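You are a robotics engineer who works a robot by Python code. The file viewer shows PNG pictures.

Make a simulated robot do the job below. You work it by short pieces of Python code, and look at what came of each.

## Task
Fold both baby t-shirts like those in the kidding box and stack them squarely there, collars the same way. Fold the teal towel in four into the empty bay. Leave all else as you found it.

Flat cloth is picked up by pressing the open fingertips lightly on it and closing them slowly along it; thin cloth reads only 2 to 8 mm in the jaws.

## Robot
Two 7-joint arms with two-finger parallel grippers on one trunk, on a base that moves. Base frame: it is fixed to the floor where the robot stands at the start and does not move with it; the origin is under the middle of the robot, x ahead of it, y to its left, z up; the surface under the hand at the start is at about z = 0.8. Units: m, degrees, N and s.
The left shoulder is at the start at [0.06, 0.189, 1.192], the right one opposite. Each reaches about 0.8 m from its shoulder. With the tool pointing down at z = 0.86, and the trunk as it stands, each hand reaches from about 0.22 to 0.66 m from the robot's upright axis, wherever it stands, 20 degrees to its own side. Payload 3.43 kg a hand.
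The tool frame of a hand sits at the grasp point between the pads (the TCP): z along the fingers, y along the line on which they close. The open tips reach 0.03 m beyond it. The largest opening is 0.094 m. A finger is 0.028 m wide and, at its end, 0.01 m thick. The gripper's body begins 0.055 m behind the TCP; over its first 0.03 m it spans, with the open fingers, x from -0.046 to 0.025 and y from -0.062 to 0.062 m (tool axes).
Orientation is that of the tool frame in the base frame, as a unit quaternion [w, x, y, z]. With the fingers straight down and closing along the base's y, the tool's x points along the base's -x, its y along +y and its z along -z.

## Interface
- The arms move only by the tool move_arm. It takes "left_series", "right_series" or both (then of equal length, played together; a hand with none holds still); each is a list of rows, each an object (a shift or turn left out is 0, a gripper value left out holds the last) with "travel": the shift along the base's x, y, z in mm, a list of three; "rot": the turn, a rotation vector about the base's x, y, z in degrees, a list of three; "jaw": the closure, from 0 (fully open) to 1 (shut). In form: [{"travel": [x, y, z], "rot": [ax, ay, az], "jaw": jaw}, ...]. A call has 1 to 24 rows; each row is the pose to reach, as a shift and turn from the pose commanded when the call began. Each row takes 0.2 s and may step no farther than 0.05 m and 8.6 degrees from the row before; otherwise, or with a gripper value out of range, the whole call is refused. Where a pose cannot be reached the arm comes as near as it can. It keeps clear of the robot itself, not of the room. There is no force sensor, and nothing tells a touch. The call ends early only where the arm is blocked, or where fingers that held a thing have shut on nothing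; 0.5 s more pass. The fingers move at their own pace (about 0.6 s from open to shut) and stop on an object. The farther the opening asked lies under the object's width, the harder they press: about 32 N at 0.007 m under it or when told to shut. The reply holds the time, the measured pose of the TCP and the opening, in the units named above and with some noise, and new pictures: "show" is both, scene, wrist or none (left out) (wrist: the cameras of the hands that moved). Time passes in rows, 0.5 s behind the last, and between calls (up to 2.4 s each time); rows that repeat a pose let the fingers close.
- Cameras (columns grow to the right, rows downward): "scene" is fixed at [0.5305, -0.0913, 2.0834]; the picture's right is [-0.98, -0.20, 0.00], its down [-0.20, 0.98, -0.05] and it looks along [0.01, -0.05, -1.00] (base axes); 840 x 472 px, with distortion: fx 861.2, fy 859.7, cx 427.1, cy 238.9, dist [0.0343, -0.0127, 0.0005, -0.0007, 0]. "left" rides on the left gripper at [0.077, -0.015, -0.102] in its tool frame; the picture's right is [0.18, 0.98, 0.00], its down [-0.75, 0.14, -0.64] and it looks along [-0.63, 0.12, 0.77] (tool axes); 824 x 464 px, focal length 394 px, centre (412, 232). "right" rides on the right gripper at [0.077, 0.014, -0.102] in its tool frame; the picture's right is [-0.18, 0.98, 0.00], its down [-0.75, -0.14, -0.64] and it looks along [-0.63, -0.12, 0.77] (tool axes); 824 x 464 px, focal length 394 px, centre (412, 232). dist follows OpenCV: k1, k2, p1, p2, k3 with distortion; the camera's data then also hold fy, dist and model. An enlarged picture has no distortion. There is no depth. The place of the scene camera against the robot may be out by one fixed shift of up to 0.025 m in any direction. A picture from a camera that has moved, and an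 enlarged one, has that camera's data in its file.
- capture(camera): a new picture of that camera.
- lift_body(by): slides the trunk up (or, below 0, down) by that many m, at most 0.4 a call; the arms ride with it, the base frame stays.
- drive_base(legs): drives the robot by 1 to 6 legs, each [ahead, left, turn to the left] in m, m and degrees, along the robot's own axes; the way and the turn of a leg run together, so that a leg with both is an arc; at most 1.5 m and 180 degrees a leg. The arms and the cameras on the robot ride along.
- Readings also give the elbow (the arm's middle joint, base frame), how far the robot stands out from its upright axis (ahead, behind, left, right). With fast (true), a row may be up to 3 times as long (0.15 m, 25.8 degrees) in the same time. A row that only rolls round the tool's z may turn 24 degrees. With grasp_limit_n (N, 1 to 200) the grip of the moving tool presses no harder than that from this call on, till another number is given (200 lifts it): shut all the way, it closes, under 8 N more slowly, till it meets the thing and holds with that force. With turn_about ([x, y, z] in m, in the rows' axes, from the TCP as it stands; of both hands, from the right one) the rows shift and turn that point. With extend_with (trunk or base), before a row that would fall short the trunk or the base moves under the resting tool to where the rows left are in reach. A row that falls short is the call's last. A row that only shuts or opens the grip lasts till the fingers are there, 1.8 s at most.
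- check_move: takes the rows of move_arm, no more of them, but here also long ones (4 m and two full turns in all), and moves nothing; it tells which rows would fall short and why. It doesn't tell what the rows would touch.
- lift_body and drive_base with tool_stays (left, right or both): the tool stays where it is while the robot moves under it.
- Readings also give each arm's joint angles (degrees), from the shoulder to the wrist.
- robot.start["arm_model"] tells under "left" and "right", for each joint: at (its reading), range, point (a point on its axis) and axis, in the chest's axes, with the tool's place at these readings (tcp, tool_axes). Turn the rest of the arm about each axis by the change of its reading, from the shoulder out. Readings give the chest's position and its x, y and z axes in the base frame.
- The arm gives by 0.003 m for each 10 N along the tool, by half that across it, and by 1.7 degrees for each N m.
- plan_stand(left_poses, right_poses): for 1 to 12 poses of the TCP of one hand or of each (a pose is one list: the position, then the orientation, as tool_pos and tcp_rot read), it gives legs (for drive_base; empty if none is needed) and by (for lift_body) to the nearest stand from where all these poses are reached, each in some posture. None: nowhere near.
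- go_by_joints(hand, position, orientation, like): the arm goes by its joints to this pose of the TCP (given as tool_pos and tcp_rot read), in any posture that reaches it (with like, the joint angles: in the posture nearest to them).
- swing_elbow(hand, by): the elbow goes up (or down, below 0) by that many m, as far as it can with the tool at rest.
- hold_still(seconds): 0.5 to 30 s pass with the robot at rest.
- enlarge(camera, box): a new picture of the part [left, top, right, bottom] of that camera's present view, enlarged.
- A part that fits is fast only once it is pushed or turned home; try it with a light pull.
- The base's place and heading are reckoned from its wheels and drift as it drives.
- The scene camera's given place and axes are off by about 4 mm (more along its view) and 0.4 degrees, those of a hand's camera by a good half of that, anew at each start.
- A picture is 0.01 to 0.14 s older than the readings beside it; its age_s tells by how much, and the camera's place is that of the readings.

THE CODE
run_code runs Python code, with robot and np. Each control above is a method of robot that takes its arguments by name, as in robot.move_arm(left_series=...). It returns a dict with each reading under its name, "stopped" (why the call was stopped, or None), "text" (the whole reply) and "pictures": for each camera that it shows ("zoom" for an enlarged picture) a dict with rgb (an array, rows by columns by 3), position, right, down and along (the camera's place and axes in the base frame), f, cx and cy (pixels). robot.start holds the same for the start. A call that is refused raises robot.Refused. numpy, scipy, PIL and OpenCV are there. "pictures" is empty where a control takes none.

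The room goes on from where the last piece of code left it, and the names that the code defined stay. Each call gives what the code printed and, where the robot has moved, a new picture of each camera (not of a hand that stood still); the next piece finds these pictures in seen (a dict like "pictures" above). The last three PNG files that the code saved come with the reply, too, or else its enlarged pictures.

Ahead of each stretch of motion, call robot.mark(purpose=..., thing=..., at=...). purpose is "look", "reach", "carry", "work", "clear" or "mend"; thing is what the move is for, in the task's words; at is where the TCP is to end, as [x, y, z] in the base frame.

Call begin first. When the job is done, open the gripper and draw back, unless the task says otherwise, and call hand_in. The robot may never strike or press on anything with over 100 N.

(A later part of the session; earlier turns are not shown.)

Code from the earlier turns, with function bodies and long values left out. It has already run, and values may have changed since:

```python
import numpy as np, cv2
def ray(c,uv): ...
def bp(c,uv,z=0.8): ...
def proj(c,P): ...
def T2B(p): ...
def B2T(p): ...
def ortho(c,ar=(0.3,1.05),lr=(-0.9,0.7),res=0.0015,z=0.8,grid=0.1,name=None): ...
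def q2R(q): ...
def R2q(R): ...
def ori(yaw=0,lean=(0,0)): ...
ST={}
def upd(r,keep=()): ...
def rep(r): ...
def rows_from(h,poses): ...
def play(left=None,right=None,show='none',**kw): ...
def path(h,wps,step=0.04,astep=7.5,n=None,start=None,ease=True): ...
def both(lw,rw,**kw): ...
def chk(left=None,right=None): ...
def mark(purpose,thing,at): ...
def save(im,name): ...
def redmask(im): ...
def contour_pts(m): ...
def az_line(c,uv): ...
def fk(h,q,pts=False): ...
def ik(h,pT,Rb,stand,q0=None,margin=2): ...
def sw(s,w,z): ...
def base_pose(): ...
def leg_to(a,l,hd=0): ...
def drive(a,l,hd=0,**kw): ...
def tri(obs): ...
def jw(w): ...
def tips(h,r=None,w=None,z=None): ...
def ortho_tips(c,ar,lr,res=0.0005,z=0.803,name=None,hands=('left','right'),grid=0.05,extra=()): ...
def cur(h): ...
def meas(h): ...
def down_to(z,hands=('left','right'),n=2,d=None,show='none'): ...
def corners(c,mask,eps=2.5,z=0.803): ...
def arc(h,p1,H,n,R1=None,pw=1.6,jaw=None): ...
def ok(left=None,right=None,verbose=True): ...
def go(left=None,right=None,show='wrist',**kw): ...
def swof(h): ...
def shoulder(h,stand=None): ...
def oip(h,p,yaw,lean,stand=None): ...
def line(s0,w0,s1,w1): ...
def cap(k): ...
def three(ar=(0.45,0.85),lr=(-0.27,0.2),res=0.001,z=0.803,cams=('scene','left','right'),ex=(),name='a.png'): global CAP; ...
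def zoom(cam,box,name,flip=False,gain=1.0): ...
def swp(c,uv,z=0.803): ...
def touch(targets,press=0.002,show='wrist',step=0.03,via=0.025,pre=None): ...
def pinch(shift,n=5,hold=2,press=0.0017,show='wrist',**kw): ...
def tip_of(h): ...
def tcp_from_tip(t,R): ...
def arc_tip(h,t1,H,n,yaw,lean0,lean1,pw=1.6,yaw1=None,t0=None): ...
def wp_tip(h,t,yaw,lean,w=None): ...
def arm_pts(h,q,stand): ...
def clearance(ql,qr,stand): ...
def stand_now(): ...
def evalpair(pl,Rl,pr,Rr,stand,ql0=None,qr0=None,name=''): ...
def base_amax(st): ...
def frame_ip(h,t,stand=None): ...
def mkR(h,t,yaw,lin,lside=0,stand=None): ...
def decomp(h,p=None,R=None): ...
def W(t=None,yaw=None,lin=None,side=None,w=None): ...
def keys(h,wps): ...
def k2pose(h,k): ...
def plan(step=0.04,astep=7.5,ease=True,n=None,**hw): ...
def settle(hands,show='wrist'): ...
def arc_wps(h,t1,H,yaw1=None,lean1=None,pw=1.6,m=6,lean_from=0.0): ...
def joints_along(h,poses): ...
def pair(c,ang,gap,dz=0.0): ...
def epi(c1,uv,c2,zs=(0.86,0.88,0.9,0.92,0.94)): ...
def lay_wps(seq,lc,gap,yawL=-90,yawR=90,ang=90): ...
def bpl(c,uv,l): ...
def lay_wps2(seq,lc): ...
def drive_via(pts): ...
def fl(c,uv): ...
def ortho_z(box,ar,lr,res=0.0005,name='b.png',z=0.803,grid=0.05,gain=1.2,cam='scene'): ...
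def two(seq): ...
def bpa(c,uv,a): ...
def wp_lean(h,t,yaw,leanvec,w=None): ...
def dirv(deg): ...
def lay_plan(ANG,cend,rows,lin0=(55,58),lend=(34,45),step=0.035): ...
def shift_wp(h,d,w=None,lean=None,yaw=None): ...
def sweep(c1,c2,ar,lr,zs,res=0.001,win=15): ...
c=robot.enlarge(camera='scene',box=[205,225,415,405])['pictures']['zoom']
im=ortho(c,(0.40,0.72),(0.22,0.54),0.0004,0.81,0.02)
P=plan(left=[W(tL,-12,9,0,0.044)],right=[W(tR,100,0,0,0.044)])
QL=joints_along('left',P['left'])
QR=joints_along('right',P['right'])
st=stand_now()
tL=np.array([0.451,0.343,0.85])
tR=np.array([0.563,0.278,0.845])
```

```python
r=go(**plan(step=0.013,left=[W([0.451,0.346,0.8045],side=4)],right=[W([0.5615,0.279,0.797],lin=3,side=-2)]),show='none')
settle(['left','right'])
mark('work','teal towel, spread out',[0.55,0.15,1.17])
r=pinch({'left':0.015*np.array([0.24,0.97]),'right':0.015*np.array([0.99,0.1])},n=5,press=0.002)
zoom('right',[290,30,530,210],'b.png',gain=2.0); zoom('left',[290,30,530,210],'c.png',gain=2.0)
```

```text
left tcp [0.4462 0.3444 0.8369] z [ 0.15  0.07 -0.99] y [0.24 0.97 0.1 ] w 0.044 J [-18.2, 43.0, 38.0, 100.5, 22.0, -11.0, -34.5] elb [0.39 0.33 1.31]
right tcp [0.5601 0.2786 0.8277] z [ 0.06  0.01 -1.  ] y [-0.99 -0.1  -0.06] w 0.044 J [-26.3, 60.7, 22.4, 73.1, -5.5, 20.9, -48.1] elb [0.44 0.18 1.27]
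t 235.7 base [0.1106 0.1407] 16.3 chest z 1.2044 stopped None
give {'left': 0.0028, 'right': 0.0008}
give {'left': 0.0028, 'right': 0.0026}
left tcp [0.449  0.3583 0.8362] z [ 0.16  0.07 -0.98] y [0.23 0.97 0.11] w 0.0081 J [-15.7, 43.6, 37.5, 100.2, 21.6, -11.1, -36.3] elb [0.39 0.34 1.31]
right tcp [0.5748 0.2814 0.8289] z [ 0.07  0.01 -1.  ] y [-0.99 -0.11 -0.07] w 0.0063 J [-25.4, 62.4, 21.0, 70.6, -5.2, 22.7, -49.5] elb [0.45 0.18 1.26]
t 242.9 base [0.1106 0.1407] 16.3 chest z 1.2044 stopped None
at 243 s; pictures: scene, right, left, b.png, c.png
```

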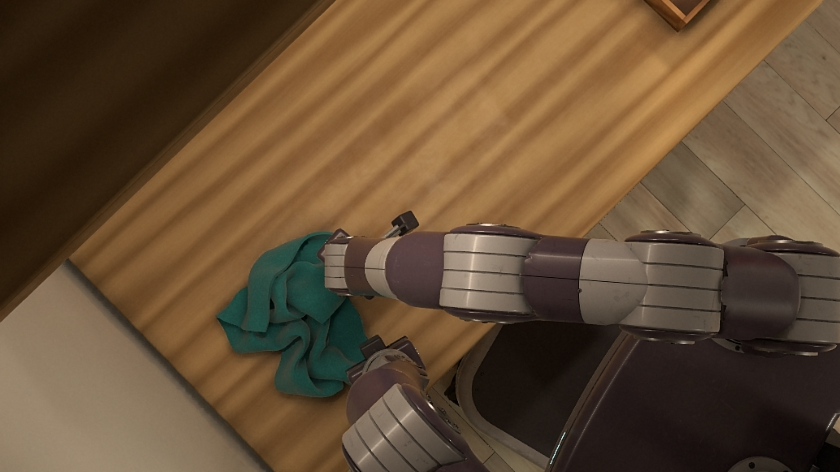

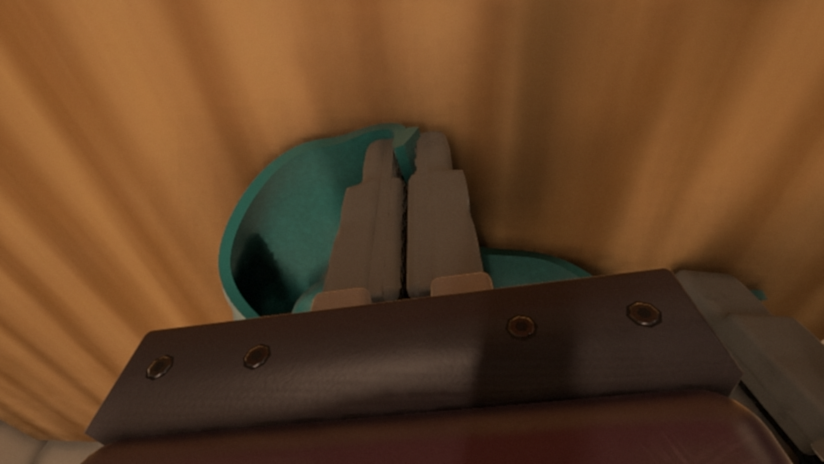

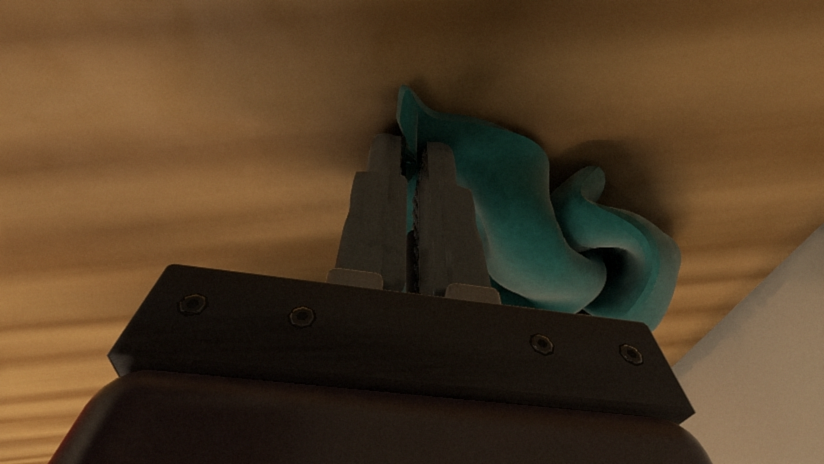

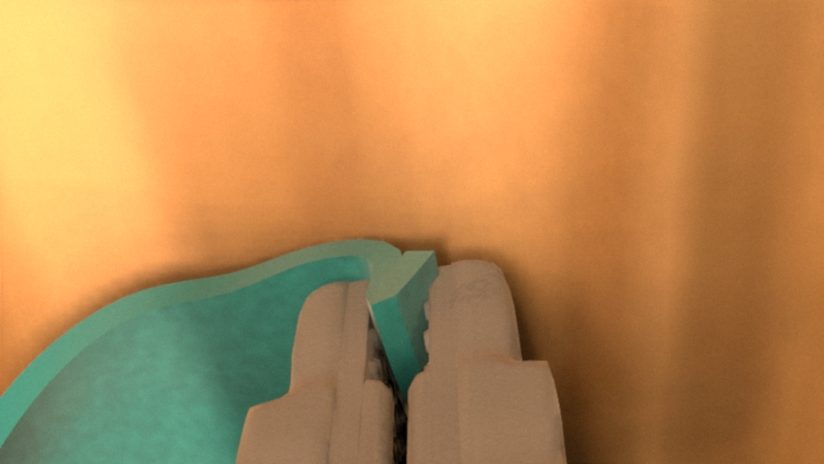

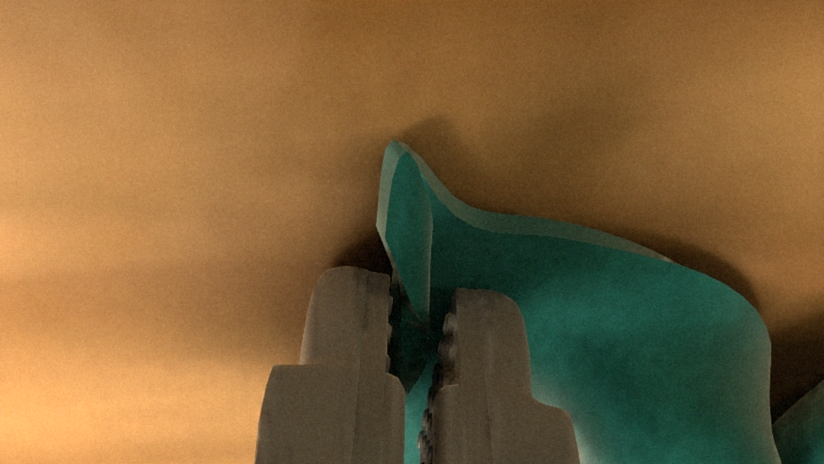

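```python
kl,kr=decomp('left'),decomp('right'); c0=(kl[:3]+kr[:3])/2; dv=kl[:3]-kr[:3]; print(c0,np.linalg.norm(dv[:2]),np.degrees(np.arctan2(dv[1],dv[0])))
P=plan(step=0.035,astep=6,**two([([0.515,0.30,0.86],140,0.165,0.007,-25,100,12,4),([0.53,0.26,0.96],122,0.21,0.007,-52,108,16,10),([0.54,0.22,1.07],110,0.24,0.007,-70,108,22,18),([0.54,0.2,1.16],106,0.25,0.007,-74,106,28,26)]))
r=go(**P)
zoom('scene',[230,130,560,400],'a.png',gain=1.5)
```

```text
[0.5155 0.3205 0.8   ] 0.1457088363826985 146.67528559069575
left tcp [0.4904 0.3202 1.1905] z [ 0.47 -0.02 -0.88] y [0.85 0.28 0.44] w 0.0026 J [-19.4, -3.4, 11.7, 121.5, -0.6, 22.2, -70.5] elb [0.16 0.34 1.52]
right tcp [0.5612 0.0759 1.184 ] z [ 0.42  0.12 -0.9 ] y [-0.86 -0.25 -0.44] w 0.0048 J [0.0, -12.1, 22.8, 118.3, -0.2, 25.0, -89.5] elb [ 0.25 -0.01  1.51]
t 246.5 base [0.1106 0.1407] 16.3 chest z 1.2075 stopped None
at 247 s; pictures: scene, right, left, a.png
```

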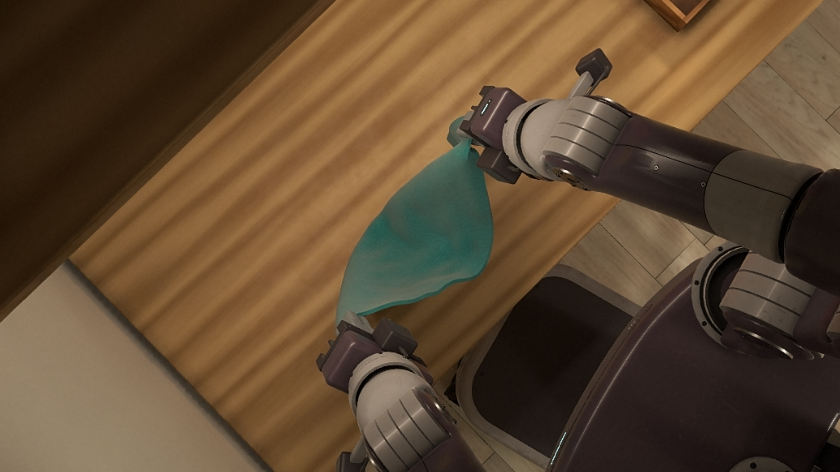

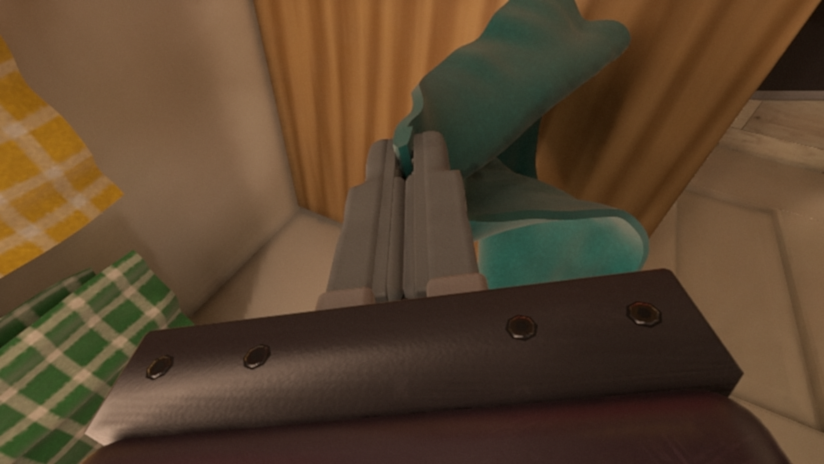

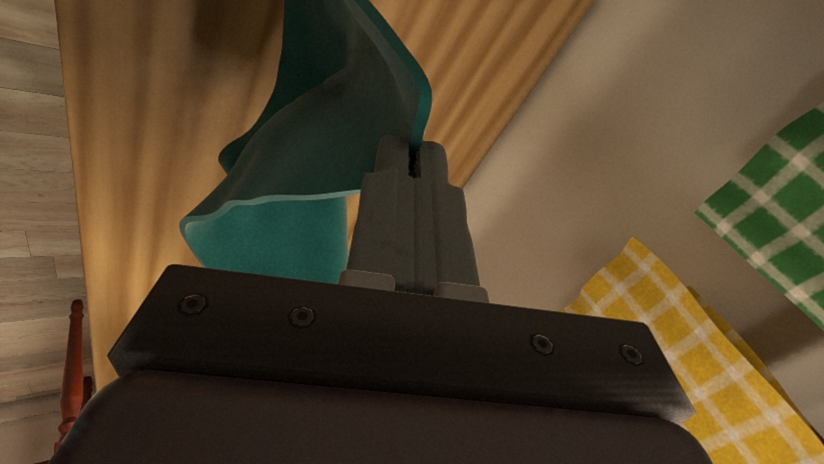

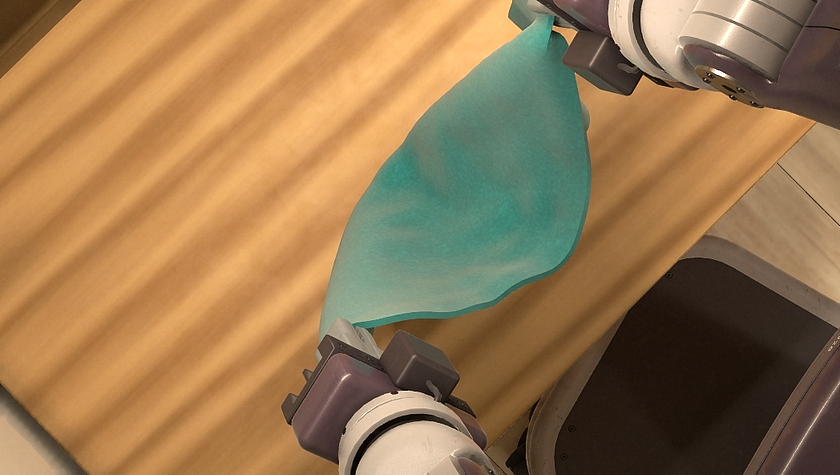

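```python
CAP={k:cap(k) for k in ('scene','left','right')}
ap,e=tri([(CAP['left'],(182,222)),(CAP['right'],(648,245))]); print(ap,e,proj(CAP['scene'],T2B(ap)))
def tealmask(im):
    f=cv2.GaussianBlur(im.astype(np.float32),(0,0),0.7); return ((f[...,1]>1.15*f[...,0])&(f[...,2]>0.95*f[...,0])).astype(np.uint8)
edge_s=np.array([(352,315),(372,312),(400,303),(428,297),(452,284),(478,275),(488,258),(492,232),(490,205),(484,175),(474,150),(468,138)])
# heights along the edge from the left camera's view of the near half
for uv in [(362,190),(320,196),(270,200),(230,203),(205,215),(182,222)]:
    best=None
    for i in range(len(edge_s)-1):
        for t in np.linspace(0,1,8):
            x,e=tri([(CAP['left'],uv),(CAP['scene'],edge_s[i]*(1-t)+edge_s[i+1]*t)])
            if best is None or e<best[1]: best=(x,e,i+t)
    print(uv,best)
print(tip_of('left'),tip_of('right'))
zoom('left',[300,60,520,230],'a.png',gain=2.2); zoom('right',[330,0,680,280],'b.png',gain=1.7); zoom('left',[160,0,460,290],'c.png',gain=2.2)
```

```text
[0.4516 0.1657 1.0487] 0.0009168883469931239 [[482.8637 270.1479]]
(362, 190) (array([0.5059, 0.2856, 1.1401]), np.float64(0.000875417510520441), np.float64(1.1428571428571428))
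(320, 196) (array([0.4963, 0.2688, 1.1265]), np.float64(0.0008600435049055721), np.float64(1.7142857142857142))
(270, 200) (array([0.5729, 0.0494, 0.8981]), np.float64(0.0003278221980020899), np.float64(10.0))
(230, 203) (array([0.5125, 0.0863, 0.9451]), np.float64(4.77955917887889e-05), np.float64(8.285714285714286))
(205, 215) (array([0.4796, 0.1172, 0.9937]), np.float64(0.00011734768947644869), np.float64(7.142857142857143))
(182, 222) (array([0.4515, 0.1741, 1.0563]), np.float64(0.0004292553893549098), np.float64(5.0))
[0.5055 0.3202 1.1635] [0.5745 0.0798 1.1565]
at 251 s; pictures: a.png, b.png, c.png
```

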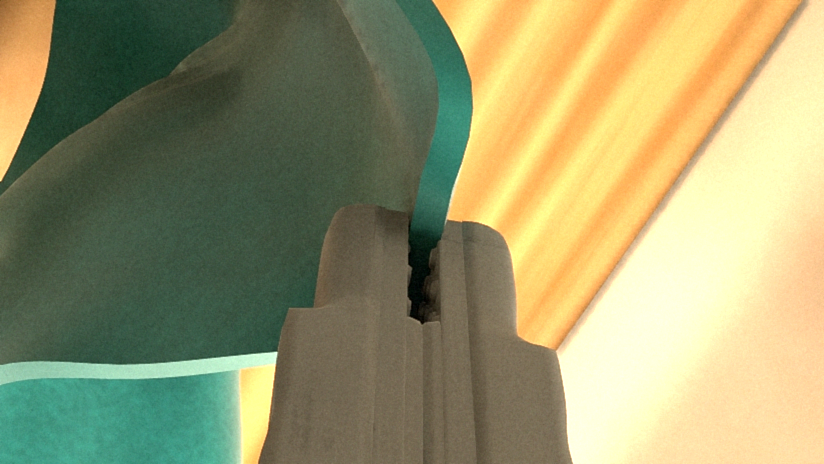

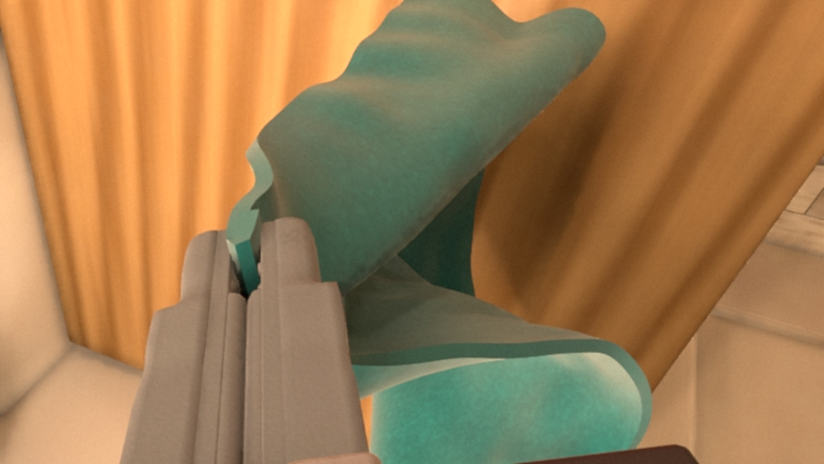

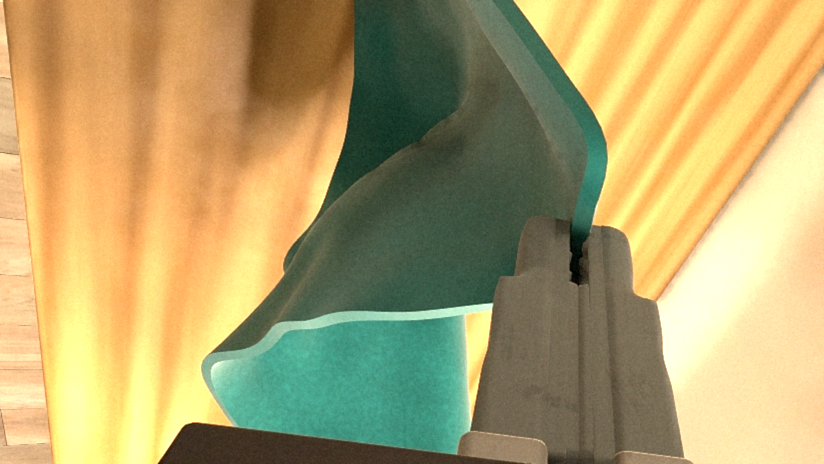

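```python
r=go(**plan(step=0.03,astep=6,**two([([0.55,0.19,1.17],104,0.385,0.007,-76,104,28,26)])))
CAP={k:cap(k) for k in ('scene','left','right')}
zoom('scene',[230,30,620,430],'a.png',gain=1.5)
```

```text
left tcp [0.4892 0.3751 1.2001] z [ 0.47  0.04 -0.88] y [0.86 0.23 0.46] w 0.0026 J [-10.8, -6.8, 16.6, 117.9, 0.3, 24.4, -81.9] elb [0.16 0.34 1.52]
right tcp [0.5834 0.0021 1.1936] z [ 0.44  0.04 -0.9 ] y [-0.87 -0.23 -0.44] w 0.0048 J [12.6, -7.2, 15.6, 120.4, 0.6, 25.0, -100.5] elb [ 0.26 -0.02  1.52]
t 253.0 base [0.1106 0.1407] 16.3 chest z 1.2112 stopped None
at 254 s; pictures: scene, right, left, a.png
```

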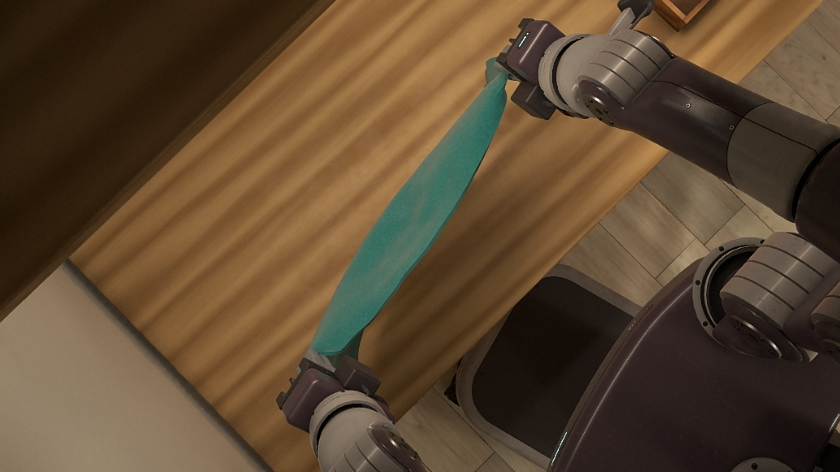

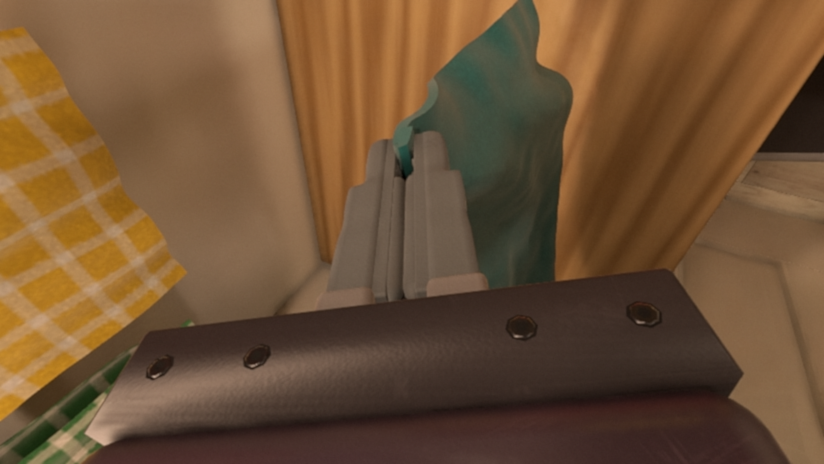

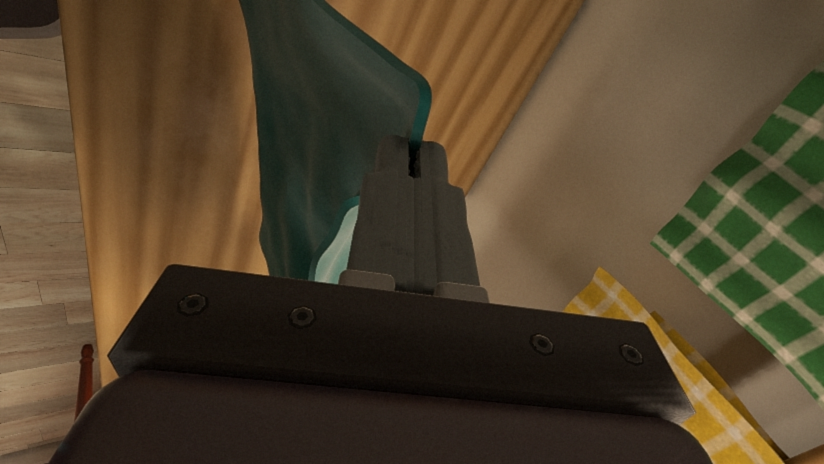

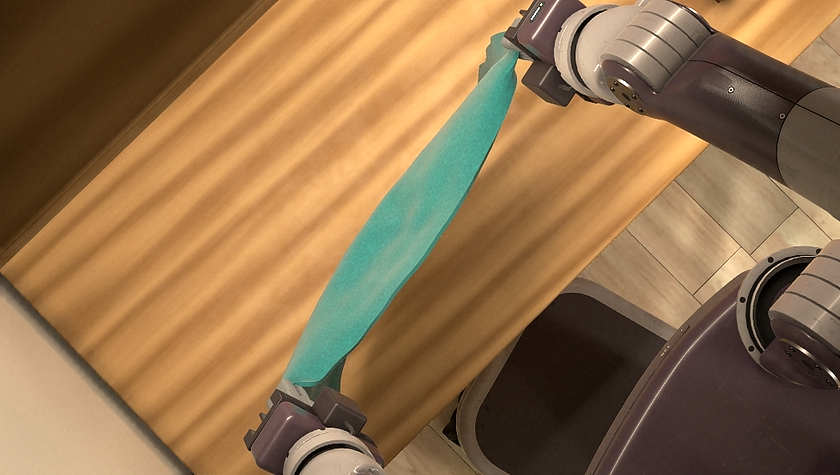

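```python
for z in (0.82,0.85,0.88,0.91,0.94): 
    p=bp(CAP['right'],[(528,2),(572,90)],z); q=bp(CAP['left'],[(240,0),(262,240),(270,275)],z)
    print(z,B2T(p)[:,:2].round(3).tolist(),B2T(q)[:,:2].round(3).tolist(),proj(CAP['left'],p).round(0).tolist(),proj(CAP['scene'],p).round(0).tolist())
print(tip_of('left'),tip_of('right'))
zoom('right',[380,0,640,290],'b.png',gain=1.7); zoom('left',[200,0,460,290],'c.png',gain=2.4)
```

```text
0.82 [[0.634, 0.009], [0.565, 0.085]] [[0.512, 0.325], [0.597, -0.009], [0.627, -0.095]] [[287.0, 232.0], [252.0, 193.0]] [[462.0, 110.0], [458.0, 178.0]]
0.85 [[0.628, 0.003], [0.564, 0.074]] [[0.506, 0.333], [0.585, 0.021], [0.613, -0.06]] [[288.0, 248.0], [254.0, 213.0]] [[469.0, 106.0], [465.0, 171.0]]
0.88 [[0.622, -0.003], [0.562, 0.064]] [[0.499, 0.34], [0.573, 0.05], [0.599, -0.025]] [[288.0, 264.0], [256.0, 233.0]] [[475.0, 102.0], [472.0, 164.0]]
0.91 [[0.616, -0.008], [0.561, 0.053]] [[0.493, 0.348], [0.561, 0.08], [0.585, 0.01]] [[289.0, 282.0], [258.0, 255.0]] [[483.0, 97.0], [479.0, 157.0]]
0.94 [[0.61, -0.014], [0.559, 0.042]] [[0.486, 0.355], [0.549, 0.109], [0.571, 0.046]] [[289.0, 301.0], [260.0, 277.0]] [[490.0, 93.0], [487.0, 149.0]]
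[0.5034 0.3768 1.1735] [0.5966 0.0032 1.1665]
at 257 s; pictures: b.png, c.png
```

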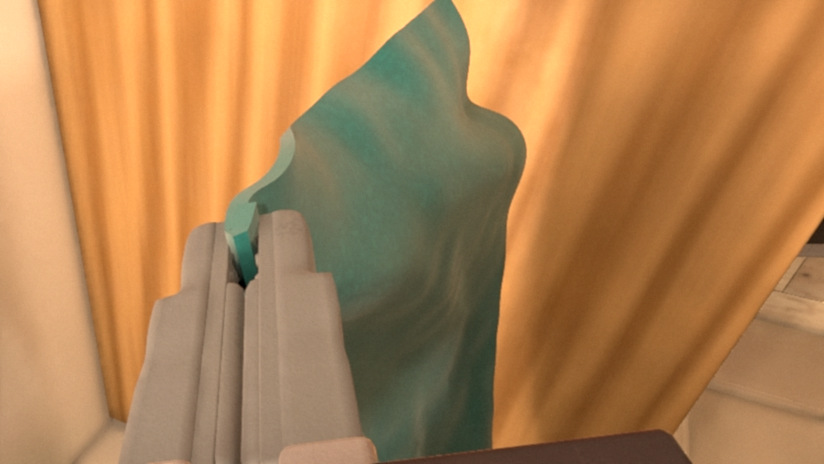

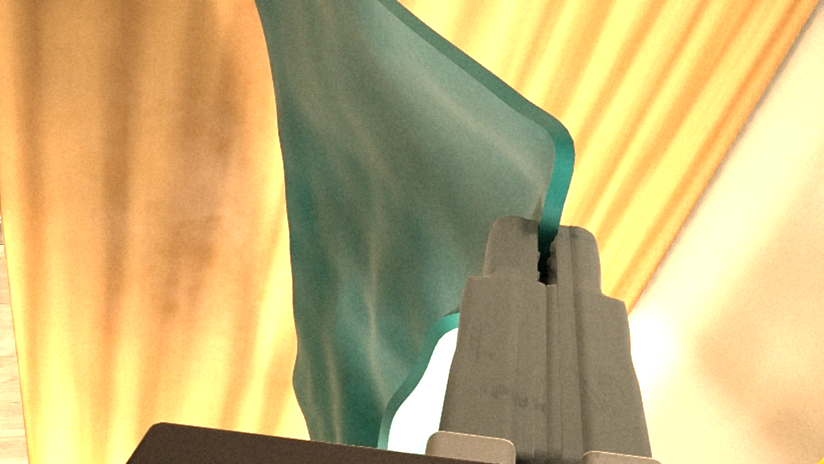

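```python
print(bpa(CAP['left'],[(823,455),(597,268),(652,242)],0.885))
mark('work','teal towel, first fold',[0.52,0.03,0.85])
r=drive(0.14,0.035,0)
LC=0.035; G=0.404
P=plan(step=0.03,astep=5,**two([([0.50,LC-0.01,1.135],90,0.402,0.007,-90,90,18,18),([0.465,LC,1.10],90,G,0.007,-90,90,12,12),([0.485,LC,1.072],90,G,0.007,-90,90,8,8),([0.545,LC,1.045],90,G,0.007,-90,90,4,4),([0.62,LC,0.99],90,G,0.007,-90,90,2,2),([0.68,LC,0.94],90,G,0.007,-90,90,4,4)]))
r=go(**P)
ZS=zoom('scene',[300,0,700,330],'a.png',gain=1.4)
```

```text
[[0.885  0.263  1.3679]
 [0.885  0.2346 1.1289]
 [0.885  0.3016 1.1515]]
left tcp [0.5685 0.1549 1.2001] z [ 0.46 -0.09 -0.88] y [ 0.89 -0.02  0.46] w 0.0026 J [-10.9, -6.8, 16.6, 117.9, 0.2, 24.3, -81.8] elb [0.24 0.22 1.52]
right tcp [ 0.5545 -0.2293  1.1933] z [ 0.43 -0.09 -0.9 ] y [-0.9   0.02 -0.44] w 0.0048 J [12.6, -7.4, 15.7, 120.6, 0.7, 24.9, -100.7] elb [ 0.24 -0.16  1.52]
t 258.7 base [0.1425 0.0389] 0.3 chest z 1.211 stopped None
left tcp [0.6781 0.2384 0.973 ] z [ 0.07 -0.   -1.  ] y [1.   0.   0.07] w 0.0026 J [1.4, 43.9, 18.9, 79.1, 0.5, 34.0, -92.1] elb [0.47 0.23 1.37]
right tcp [ 0.6786 -0.1661  0.9665] z [ 0.07 -0.   -1.  ] y [-1.    0.   -0.07] w 0.0048 J [2.0, 45.0, 18.3, 79.8, 0.0, 32.9, -91.6] elb [ 0.47 -0.16  1.37]
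t 263.0 base [0.1425 0.0389] 0.3 chest z 1.2145 stopped None
at 263 s; pictures: scene, right, left, a.png
```

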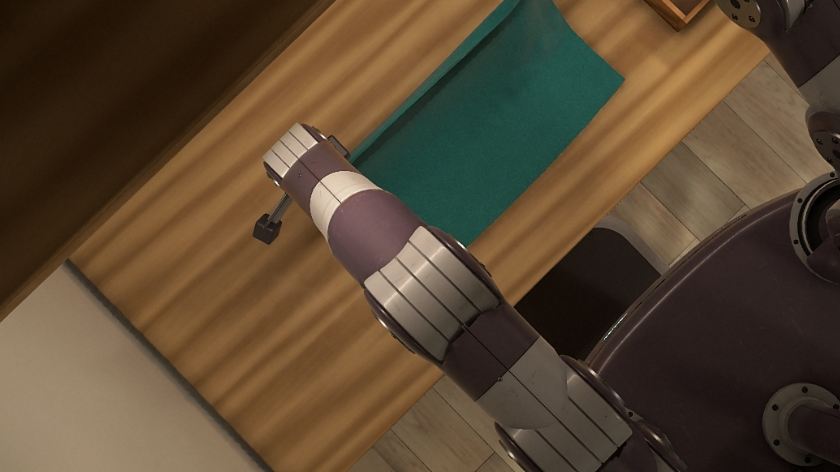

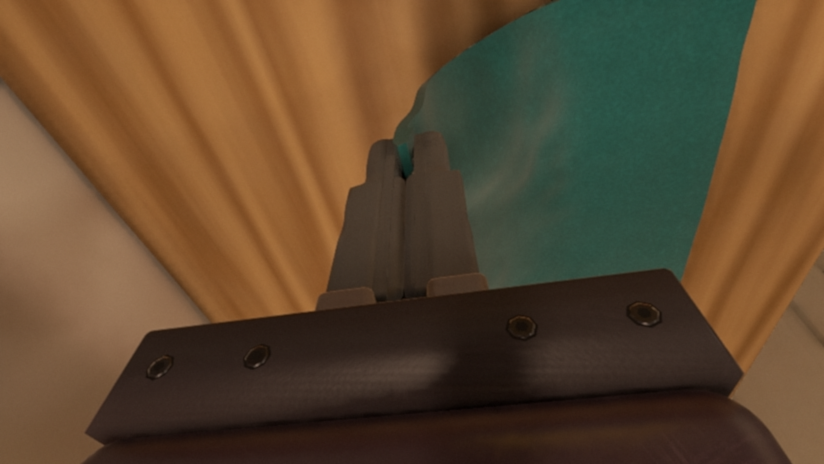

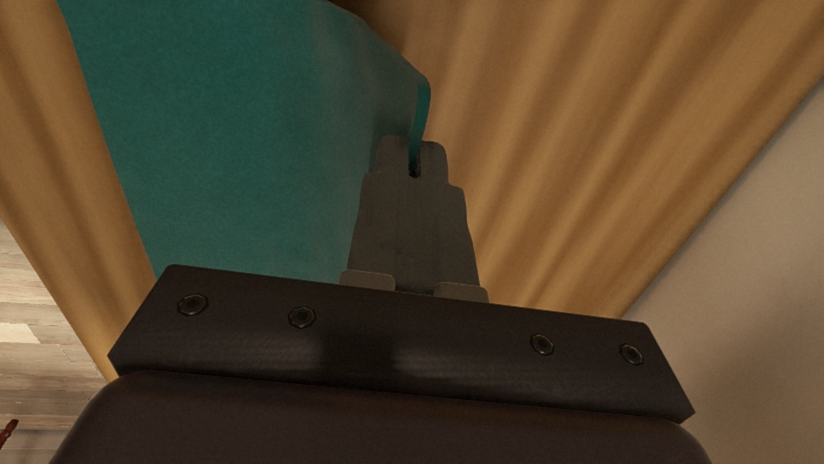

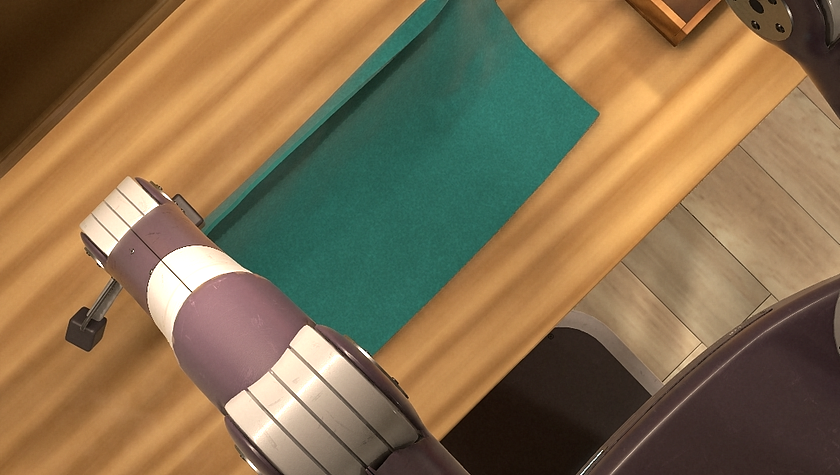

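```python
CAP={k:cap(k) for k in ('scene','left','right')}
print('scene',B2T(bp(ZS,[(599,114),(490,235),(373,357),(528,47)],0.803))[:,:2])
print('left',B2T(bp(CAP['left'],[(57,0),(100,120),(156,275)],0.806))[:,:2])
print('right',B2T(bp(CAP['right'],[(757,0),(715,170),(682,278),(556,2)],0.799))[:,:2])
print(meas('left'),meas('right'))
```

```text
scene [[ 0.4978 -0.2   ]
 [ 0.4873 -0.0293]
 [ 0.4819  0.1466]
 [ 0.5999 -0.197 ]]
left [[0.4848 0.2358]
 [0.4861 0.163 ]
 [0.4892 0.0081]]
right [[ 0.4913 -0.1657]
 [ 0.4819 -0.0514]
 [ 0.4775  0.0674]
 [ 0.6013 -0.184 ]]
[0.6781 0.2384 0.973 ] [ 0.6786 -0.1661  0.9665]
at 263 s; pictures: none, as the robot has not moved
```

```python
LC=0.028
P=plan(step=0.022,astep=5,**two([([0.645,LC+0.004,0.932],90.5,G,0.007,-90,90,14,14),([0.595,LC,0.902],91,G,0.007,-89,91,27,27),([0.548,LC,0.86],92,G,0.007,-88,92,38,38),([0.527,LC,0.832],92,G,0.007,-88,92,42,42)]))
r=go(**P)
zoom('right',[300,0,560,220],'a.png',gain=1.9); zoom('left',[270,0,530,220],'b.png',gain=2.0); zoom('scene',[300,0,700,330],'c.png',gain=1.4)
```

```text
left tcp [0.4993 0.2311 0.8572] z [ 0.67  0.   -0.74] y [0.74 0.03 0.67] w 0.0026 J [1.6, 30.9, 71.3, 99.7, -1.3, -63.9, -89.2] elb [0.43 0.23 1.27]
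right tcp [ 0.5144 -0.1718  0.8509] z [ 0.67 -0.05 -0.74] y [-0.75 -0.05 -0.66] w 0.0044 J [3.2, 33.1, 69.4, 97.4, 1.2, -62.0, -95.9] elb [ 0.44 -0.16  1.27]
t 266.0 base [0.1425 0.0389] 0.3 chest z 1.2045 stopped None
at 266 s; pictures: scene, right, left, a.png, b.png, c.png
```

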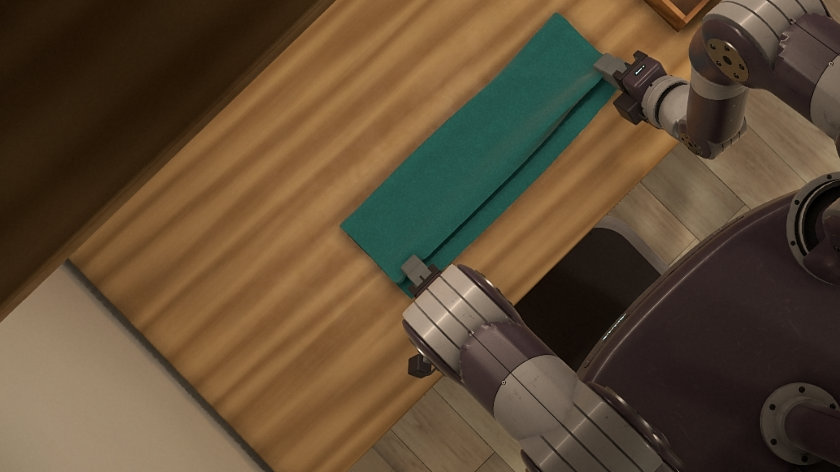

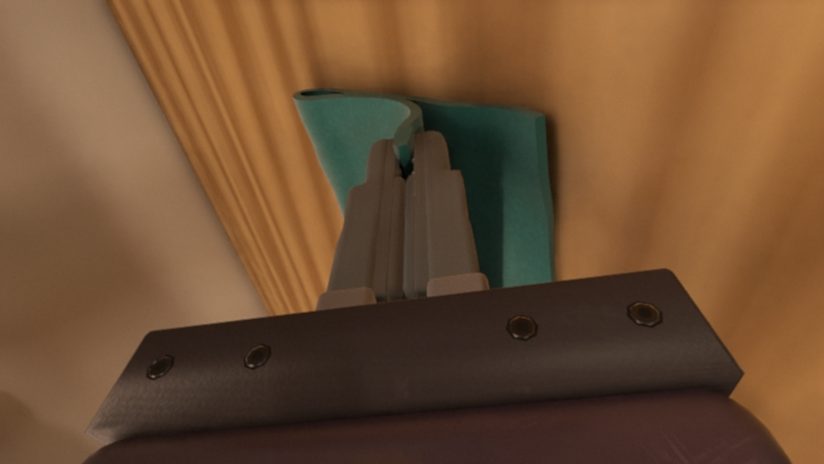

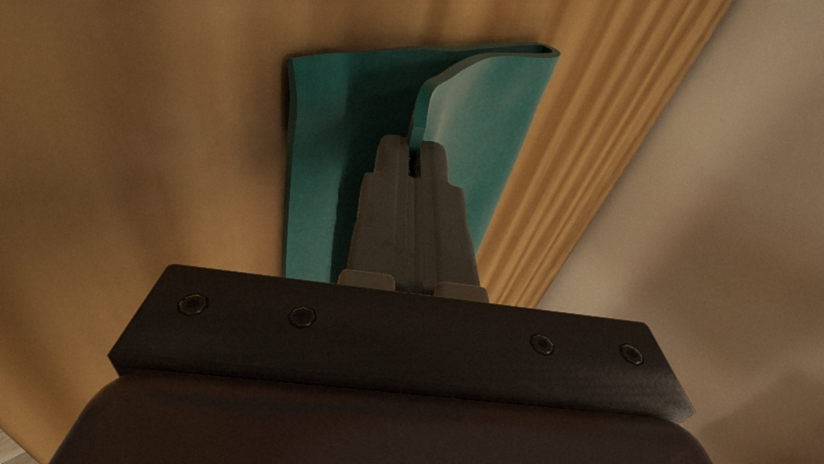

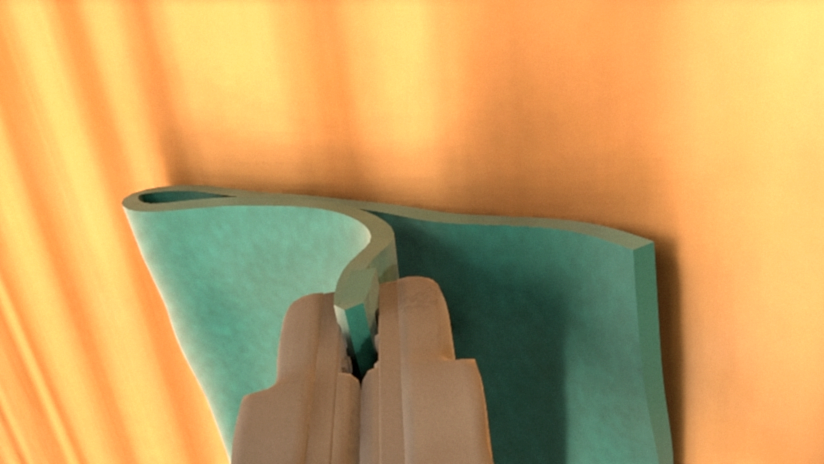

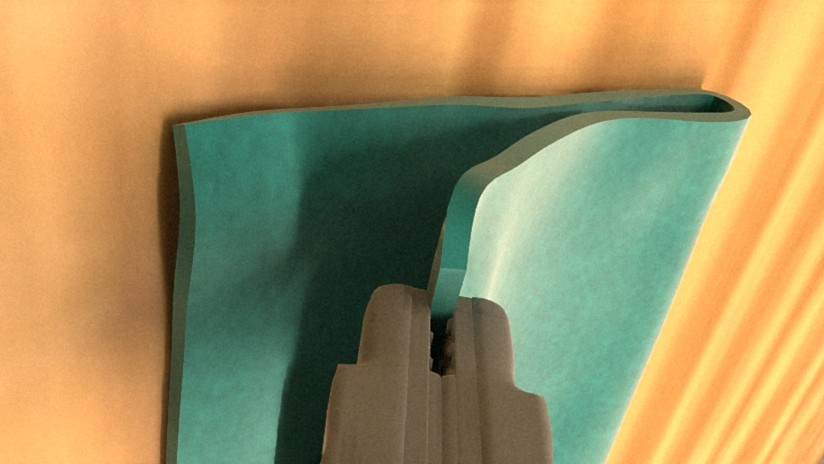

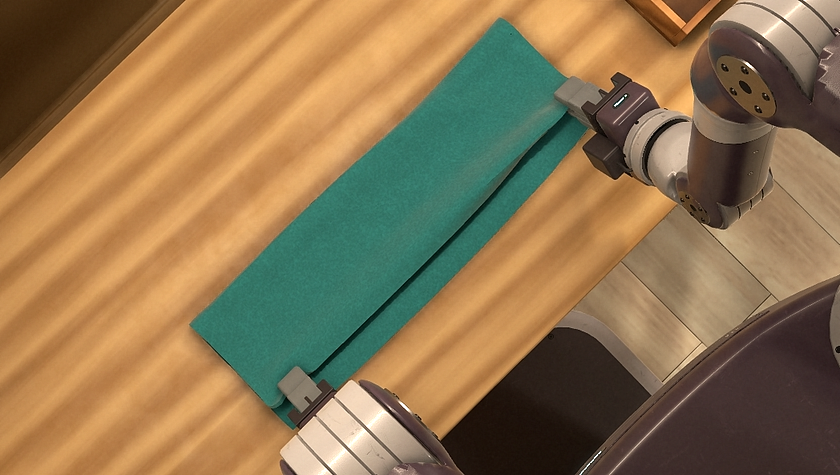

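```python
ZL=robot.enlarge(camera='left',box=[270,0,530,220])['pictures']['zoom']; ZR=robot.enlarge(camera='right',box=[300,0,560,220])['pictures']['zoom']
b0=B2T(bp(ZL,[(180,126),(715,91)],0.8075)); print('L bottom',b0)
for l in (0.25,0.256,0.262):
    p=bpl(ZL,[(748,112),(700,116),(600,118),(520,150),(470,180),(456,230),(452,270)],l); print(l,p[:,[0,2]].round(3).tolist(),np.linalg.norm(np.diff(p,axis=0),axis=1).sum())
b1=B2T(bp(ZR,[(645,245),(180,188)],0.801)); print('R bottom',b1)
for l in (-0.188,-0.194,-0.2):
    p=bpl(ZR,[(124,204),(170,206),(290,200),(350,212),(383,238),(362,272),(352,305)],l); print(l,p[:,[0,2]].round(3).tolist(),np.linalg.norm(np.diff(p,axis=0),axis=1).sum())
save(np.zeros((4,4,3),np.uint8),'a.png')
```

```text
L bottom [[0.483  0.2628 0.8075]
 [0.632  0.266  0.8075]]
0.25 [[0.706, 0.782], [0.674, 0.783], [0.625, 0.781], [0.575, 0.797], [0.547, 0.808], [0.526, 0.826], [0.515, 0.838]] 0.20764695448879464
0.256 [[0.676, 0.797], [0.647, 0.798], [0.603, 0.796], [0.559, 0.81], [0.534, 0.82], [0.515, 0.837], [0.504, 0.847]] 0.1857873325586841
0.262 [[0.645, 0.812], [0.62, 0.813], [0.582, 0.811], [0.542, 0.823], [0.52, 0.832], [0.504, 0.847], [0.494, 0.856]] 0.16392771062857342
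R bottom [[ 0.497  -0.1895  0.801 ]
 [ 0.6259 -0.1842  0.801 ]]
-0.188 [[0.618, 0.822], [0.605, 0.818], [0.579, 0.805], [0.56, 0.805], [0.544, 0.813], [0.536, 0.827], [0.528, 0.838]] 0.10938862694054653
-0.194 [[0.599, 0.833], [0.587, 0.83], [0.564, 0.817], [0.547, 0.818], [0.532, 0.825], [0.525, 0.837], [0.519, 0.847]] 0.09765383301872217
-0.2 [[0.579, 0.844], [0.569, 0.841], [0.548, 0.83], [0.533, 0.83], [0.521, 0.837], [0.515, 0.848], [0.509, 0.856]] 0.085919039096898
at 266 s; pictures: none, as the robot has not moved
```

```python
tl,tr=tip_of('left'),tip_of('right'); print(tl,tr)
r=go(**plan(step=0.01,left=[W([0.507,tl[1],0.824],lin=44)],right=[W([0.515,tr[1]-0.001,0.817],lin=44)]),show='none')
mark('clear','teal towel, first fold',[0.47,0.03,0.93])
P=plan(step=0.02,left=[W([0.505,tl[1],0.828],w=0.024),W([0.477,tl[1],0.838],w=0.03),W([0.46,tl[1]+0.02,0.885],lin=38),W([0.44,tl[1]+0.06,0.94],lin=30)],
 right=[W([0.513,tr[1],0.821],w=0.024),W([0.485,tr[1],0.831],w=0.03),W([0.47,tr[1]-0.005,0.88],lin=38),W([0.47,tr[1]-0.02,0.93],lin=28)])
for h in P: P[h].insert(0,(ST[h]['p']+[0,0,0.002],ST[h]['R'],jw(0.018)))
r=go(**P)
ZS=zoom('scene',[300,0,700,330],'a.png',gain=1.5)
im=ortho(ZS,(0.43,0.70),(-0.25,0.31),0.0006,0.807,0.02); save(np.clip(im*1.4,0,255).astype(np.uint8),'b.png')
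```

```text
[0.52   0.2299 0.8355] [ 0.534  -0.1739  0.8285]
left tcp [0.4862 0.2311 0.8451] z [ 0.69 -0.   -0.72] y [0.72 0.03 0.69] w 0.0026 J [2.1, 34.2, 74.6, 96.9, -1.8, -69.5, -89.1] elb [0.43 0.23 1.25]
right tcp [ 0.4948 -0.1722  0.8383] z [ 0.69 -0.06 -0.72] y [-0.73 -0.06 -0.69] w 0.0044 J [3.7, 36.3, 73.1, 95.3, 0.8, -68.4, -96.1] elb [ 0.43 -0.17  1.25]
t 267.2 base [0.1425 0.0389] 0.3 chest z 1.2044 stopped None
left hand would fall short: row 3, 4, 5, 6, 7, 8, 9, 10 (row 3: the arm would meet the robot's body; short by 0.013 m and 0.0 degrees; another posture of the arm reaches the last pose; with extend_with the robot looks for a place from which the rows are in reach)
right hand would fall short: row 4, 5, 6, 7, 8, 9, 10 (row 4: the arm would meet the robot's body; short by 0.016 m and 0.0 degrees; another posture of the arm reaches the last pose; with extend_with the robot looks for a place from which the rows are in reach)
Traceback (most recent call last):
  File "code109", line 8, in <module>
    r=go(**P)
  File "code18", line 12, in go
    if not ok(left,right): raise RuntimeError('not in reach, not moved')
                           ^^^^^^^^^^^^^^^^^^^^^^^^^^^^^^^^^^^^^^^^^^^^^
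RuntimeError: not in reach, not moved
at 267 s; pictures: scene, right, left
```

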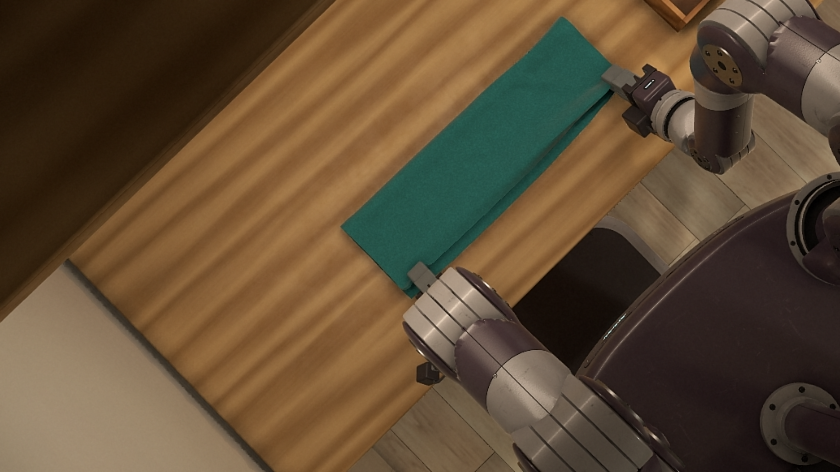

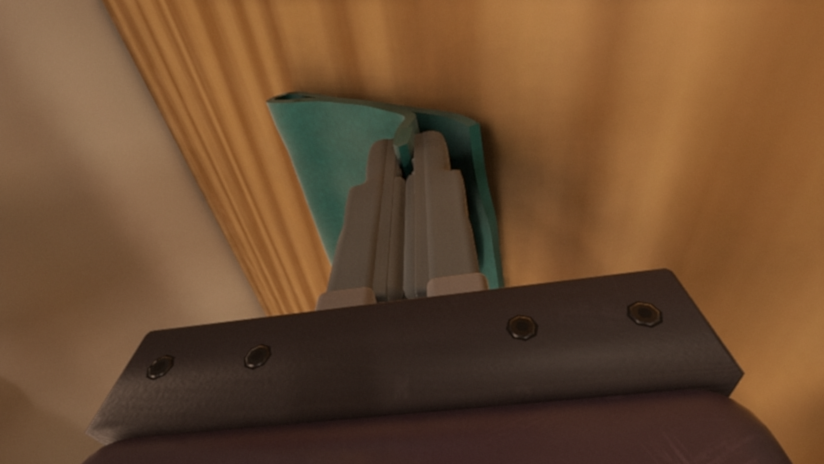

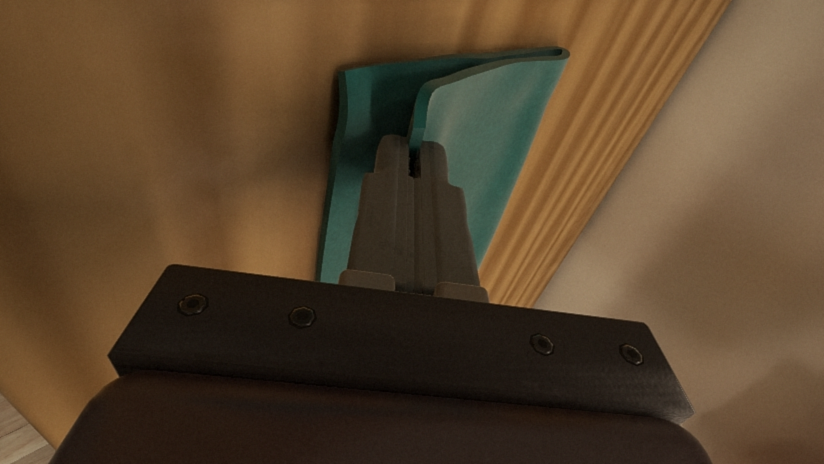

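```python
import inspect
print(decomp('left'),decomp('right'),base_pose())
print(ST.keys())
```

```text
[  0.507    0.2299   0.824  -88.      44.       0.       0.    ] [ 0.515  -0.1749  0.817  92.     44.      0.      0.    ] (array([0.1425, 0.0389]), 0.29999999999999716)
dict_keys(['r', 'left', 'right'])
at 267 s; pictures: none, as the robot has not moved
```

```python
print(ST['r']['left_joint angles'],ST['r']['right_joint angles'])
three((0.40,0.72),(-0.30,0.34),0.001,0.806)
ZS=zoom('scene',[150,0,750,337],'b.png')
```

```text
[2.1, 34.2, 74.6, 96.9, -1.8, -69.5, -89.1] [3.7, 36.3, 73.1, 95.3, 0.8, -68.4, -96.1]
at 267 s; pictures: a.png, b.png
```

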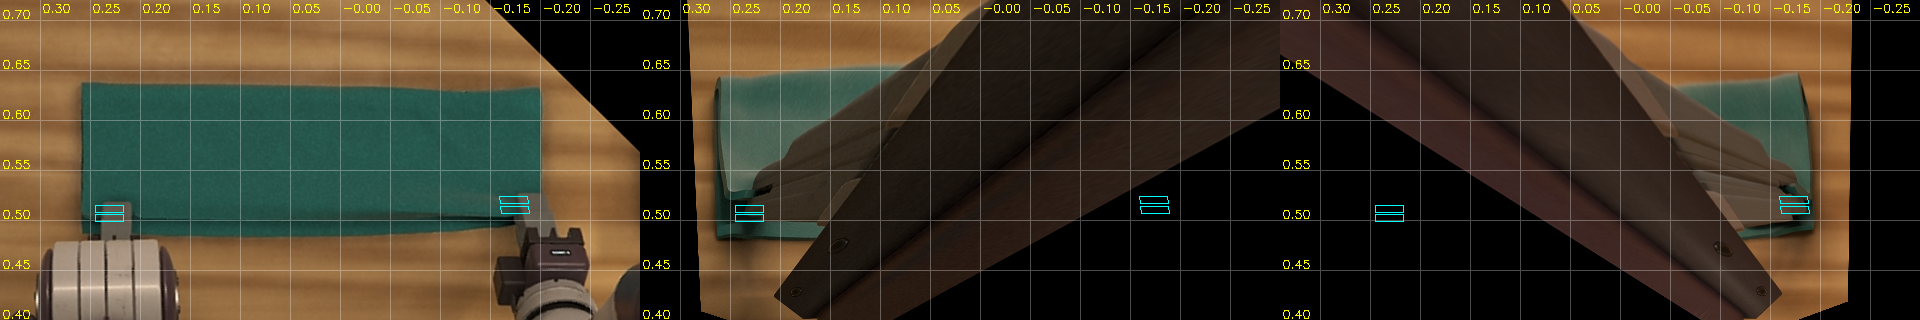

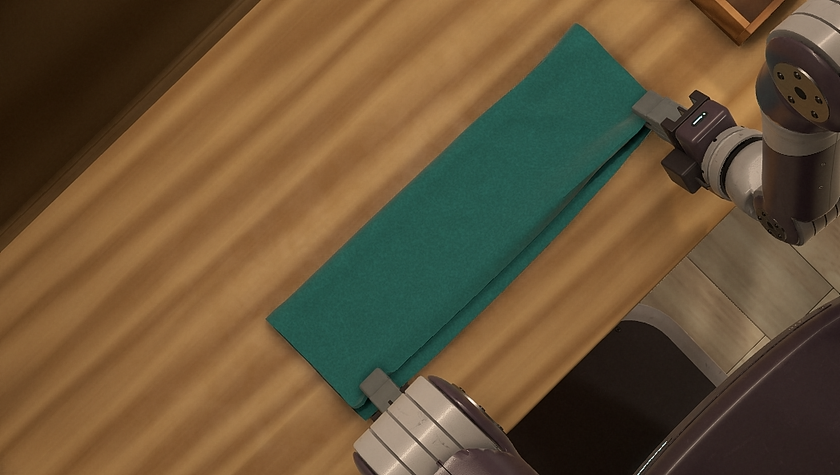

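```python
z1=zoom('scene',[380,220,500,310],'a.png',gain=1.5)
z2=zoom('scene',[540,30,660,130],'b.png',gain=1.5)
im=np.vstack([CAP['left']['rgb'],CAP['right']['rgb']]); save(np.clip(im*1.4,0,255).astype(np.uint8),'c.png')
```

```text
at 267 s; pictures: a.png, b.png, c.png
```

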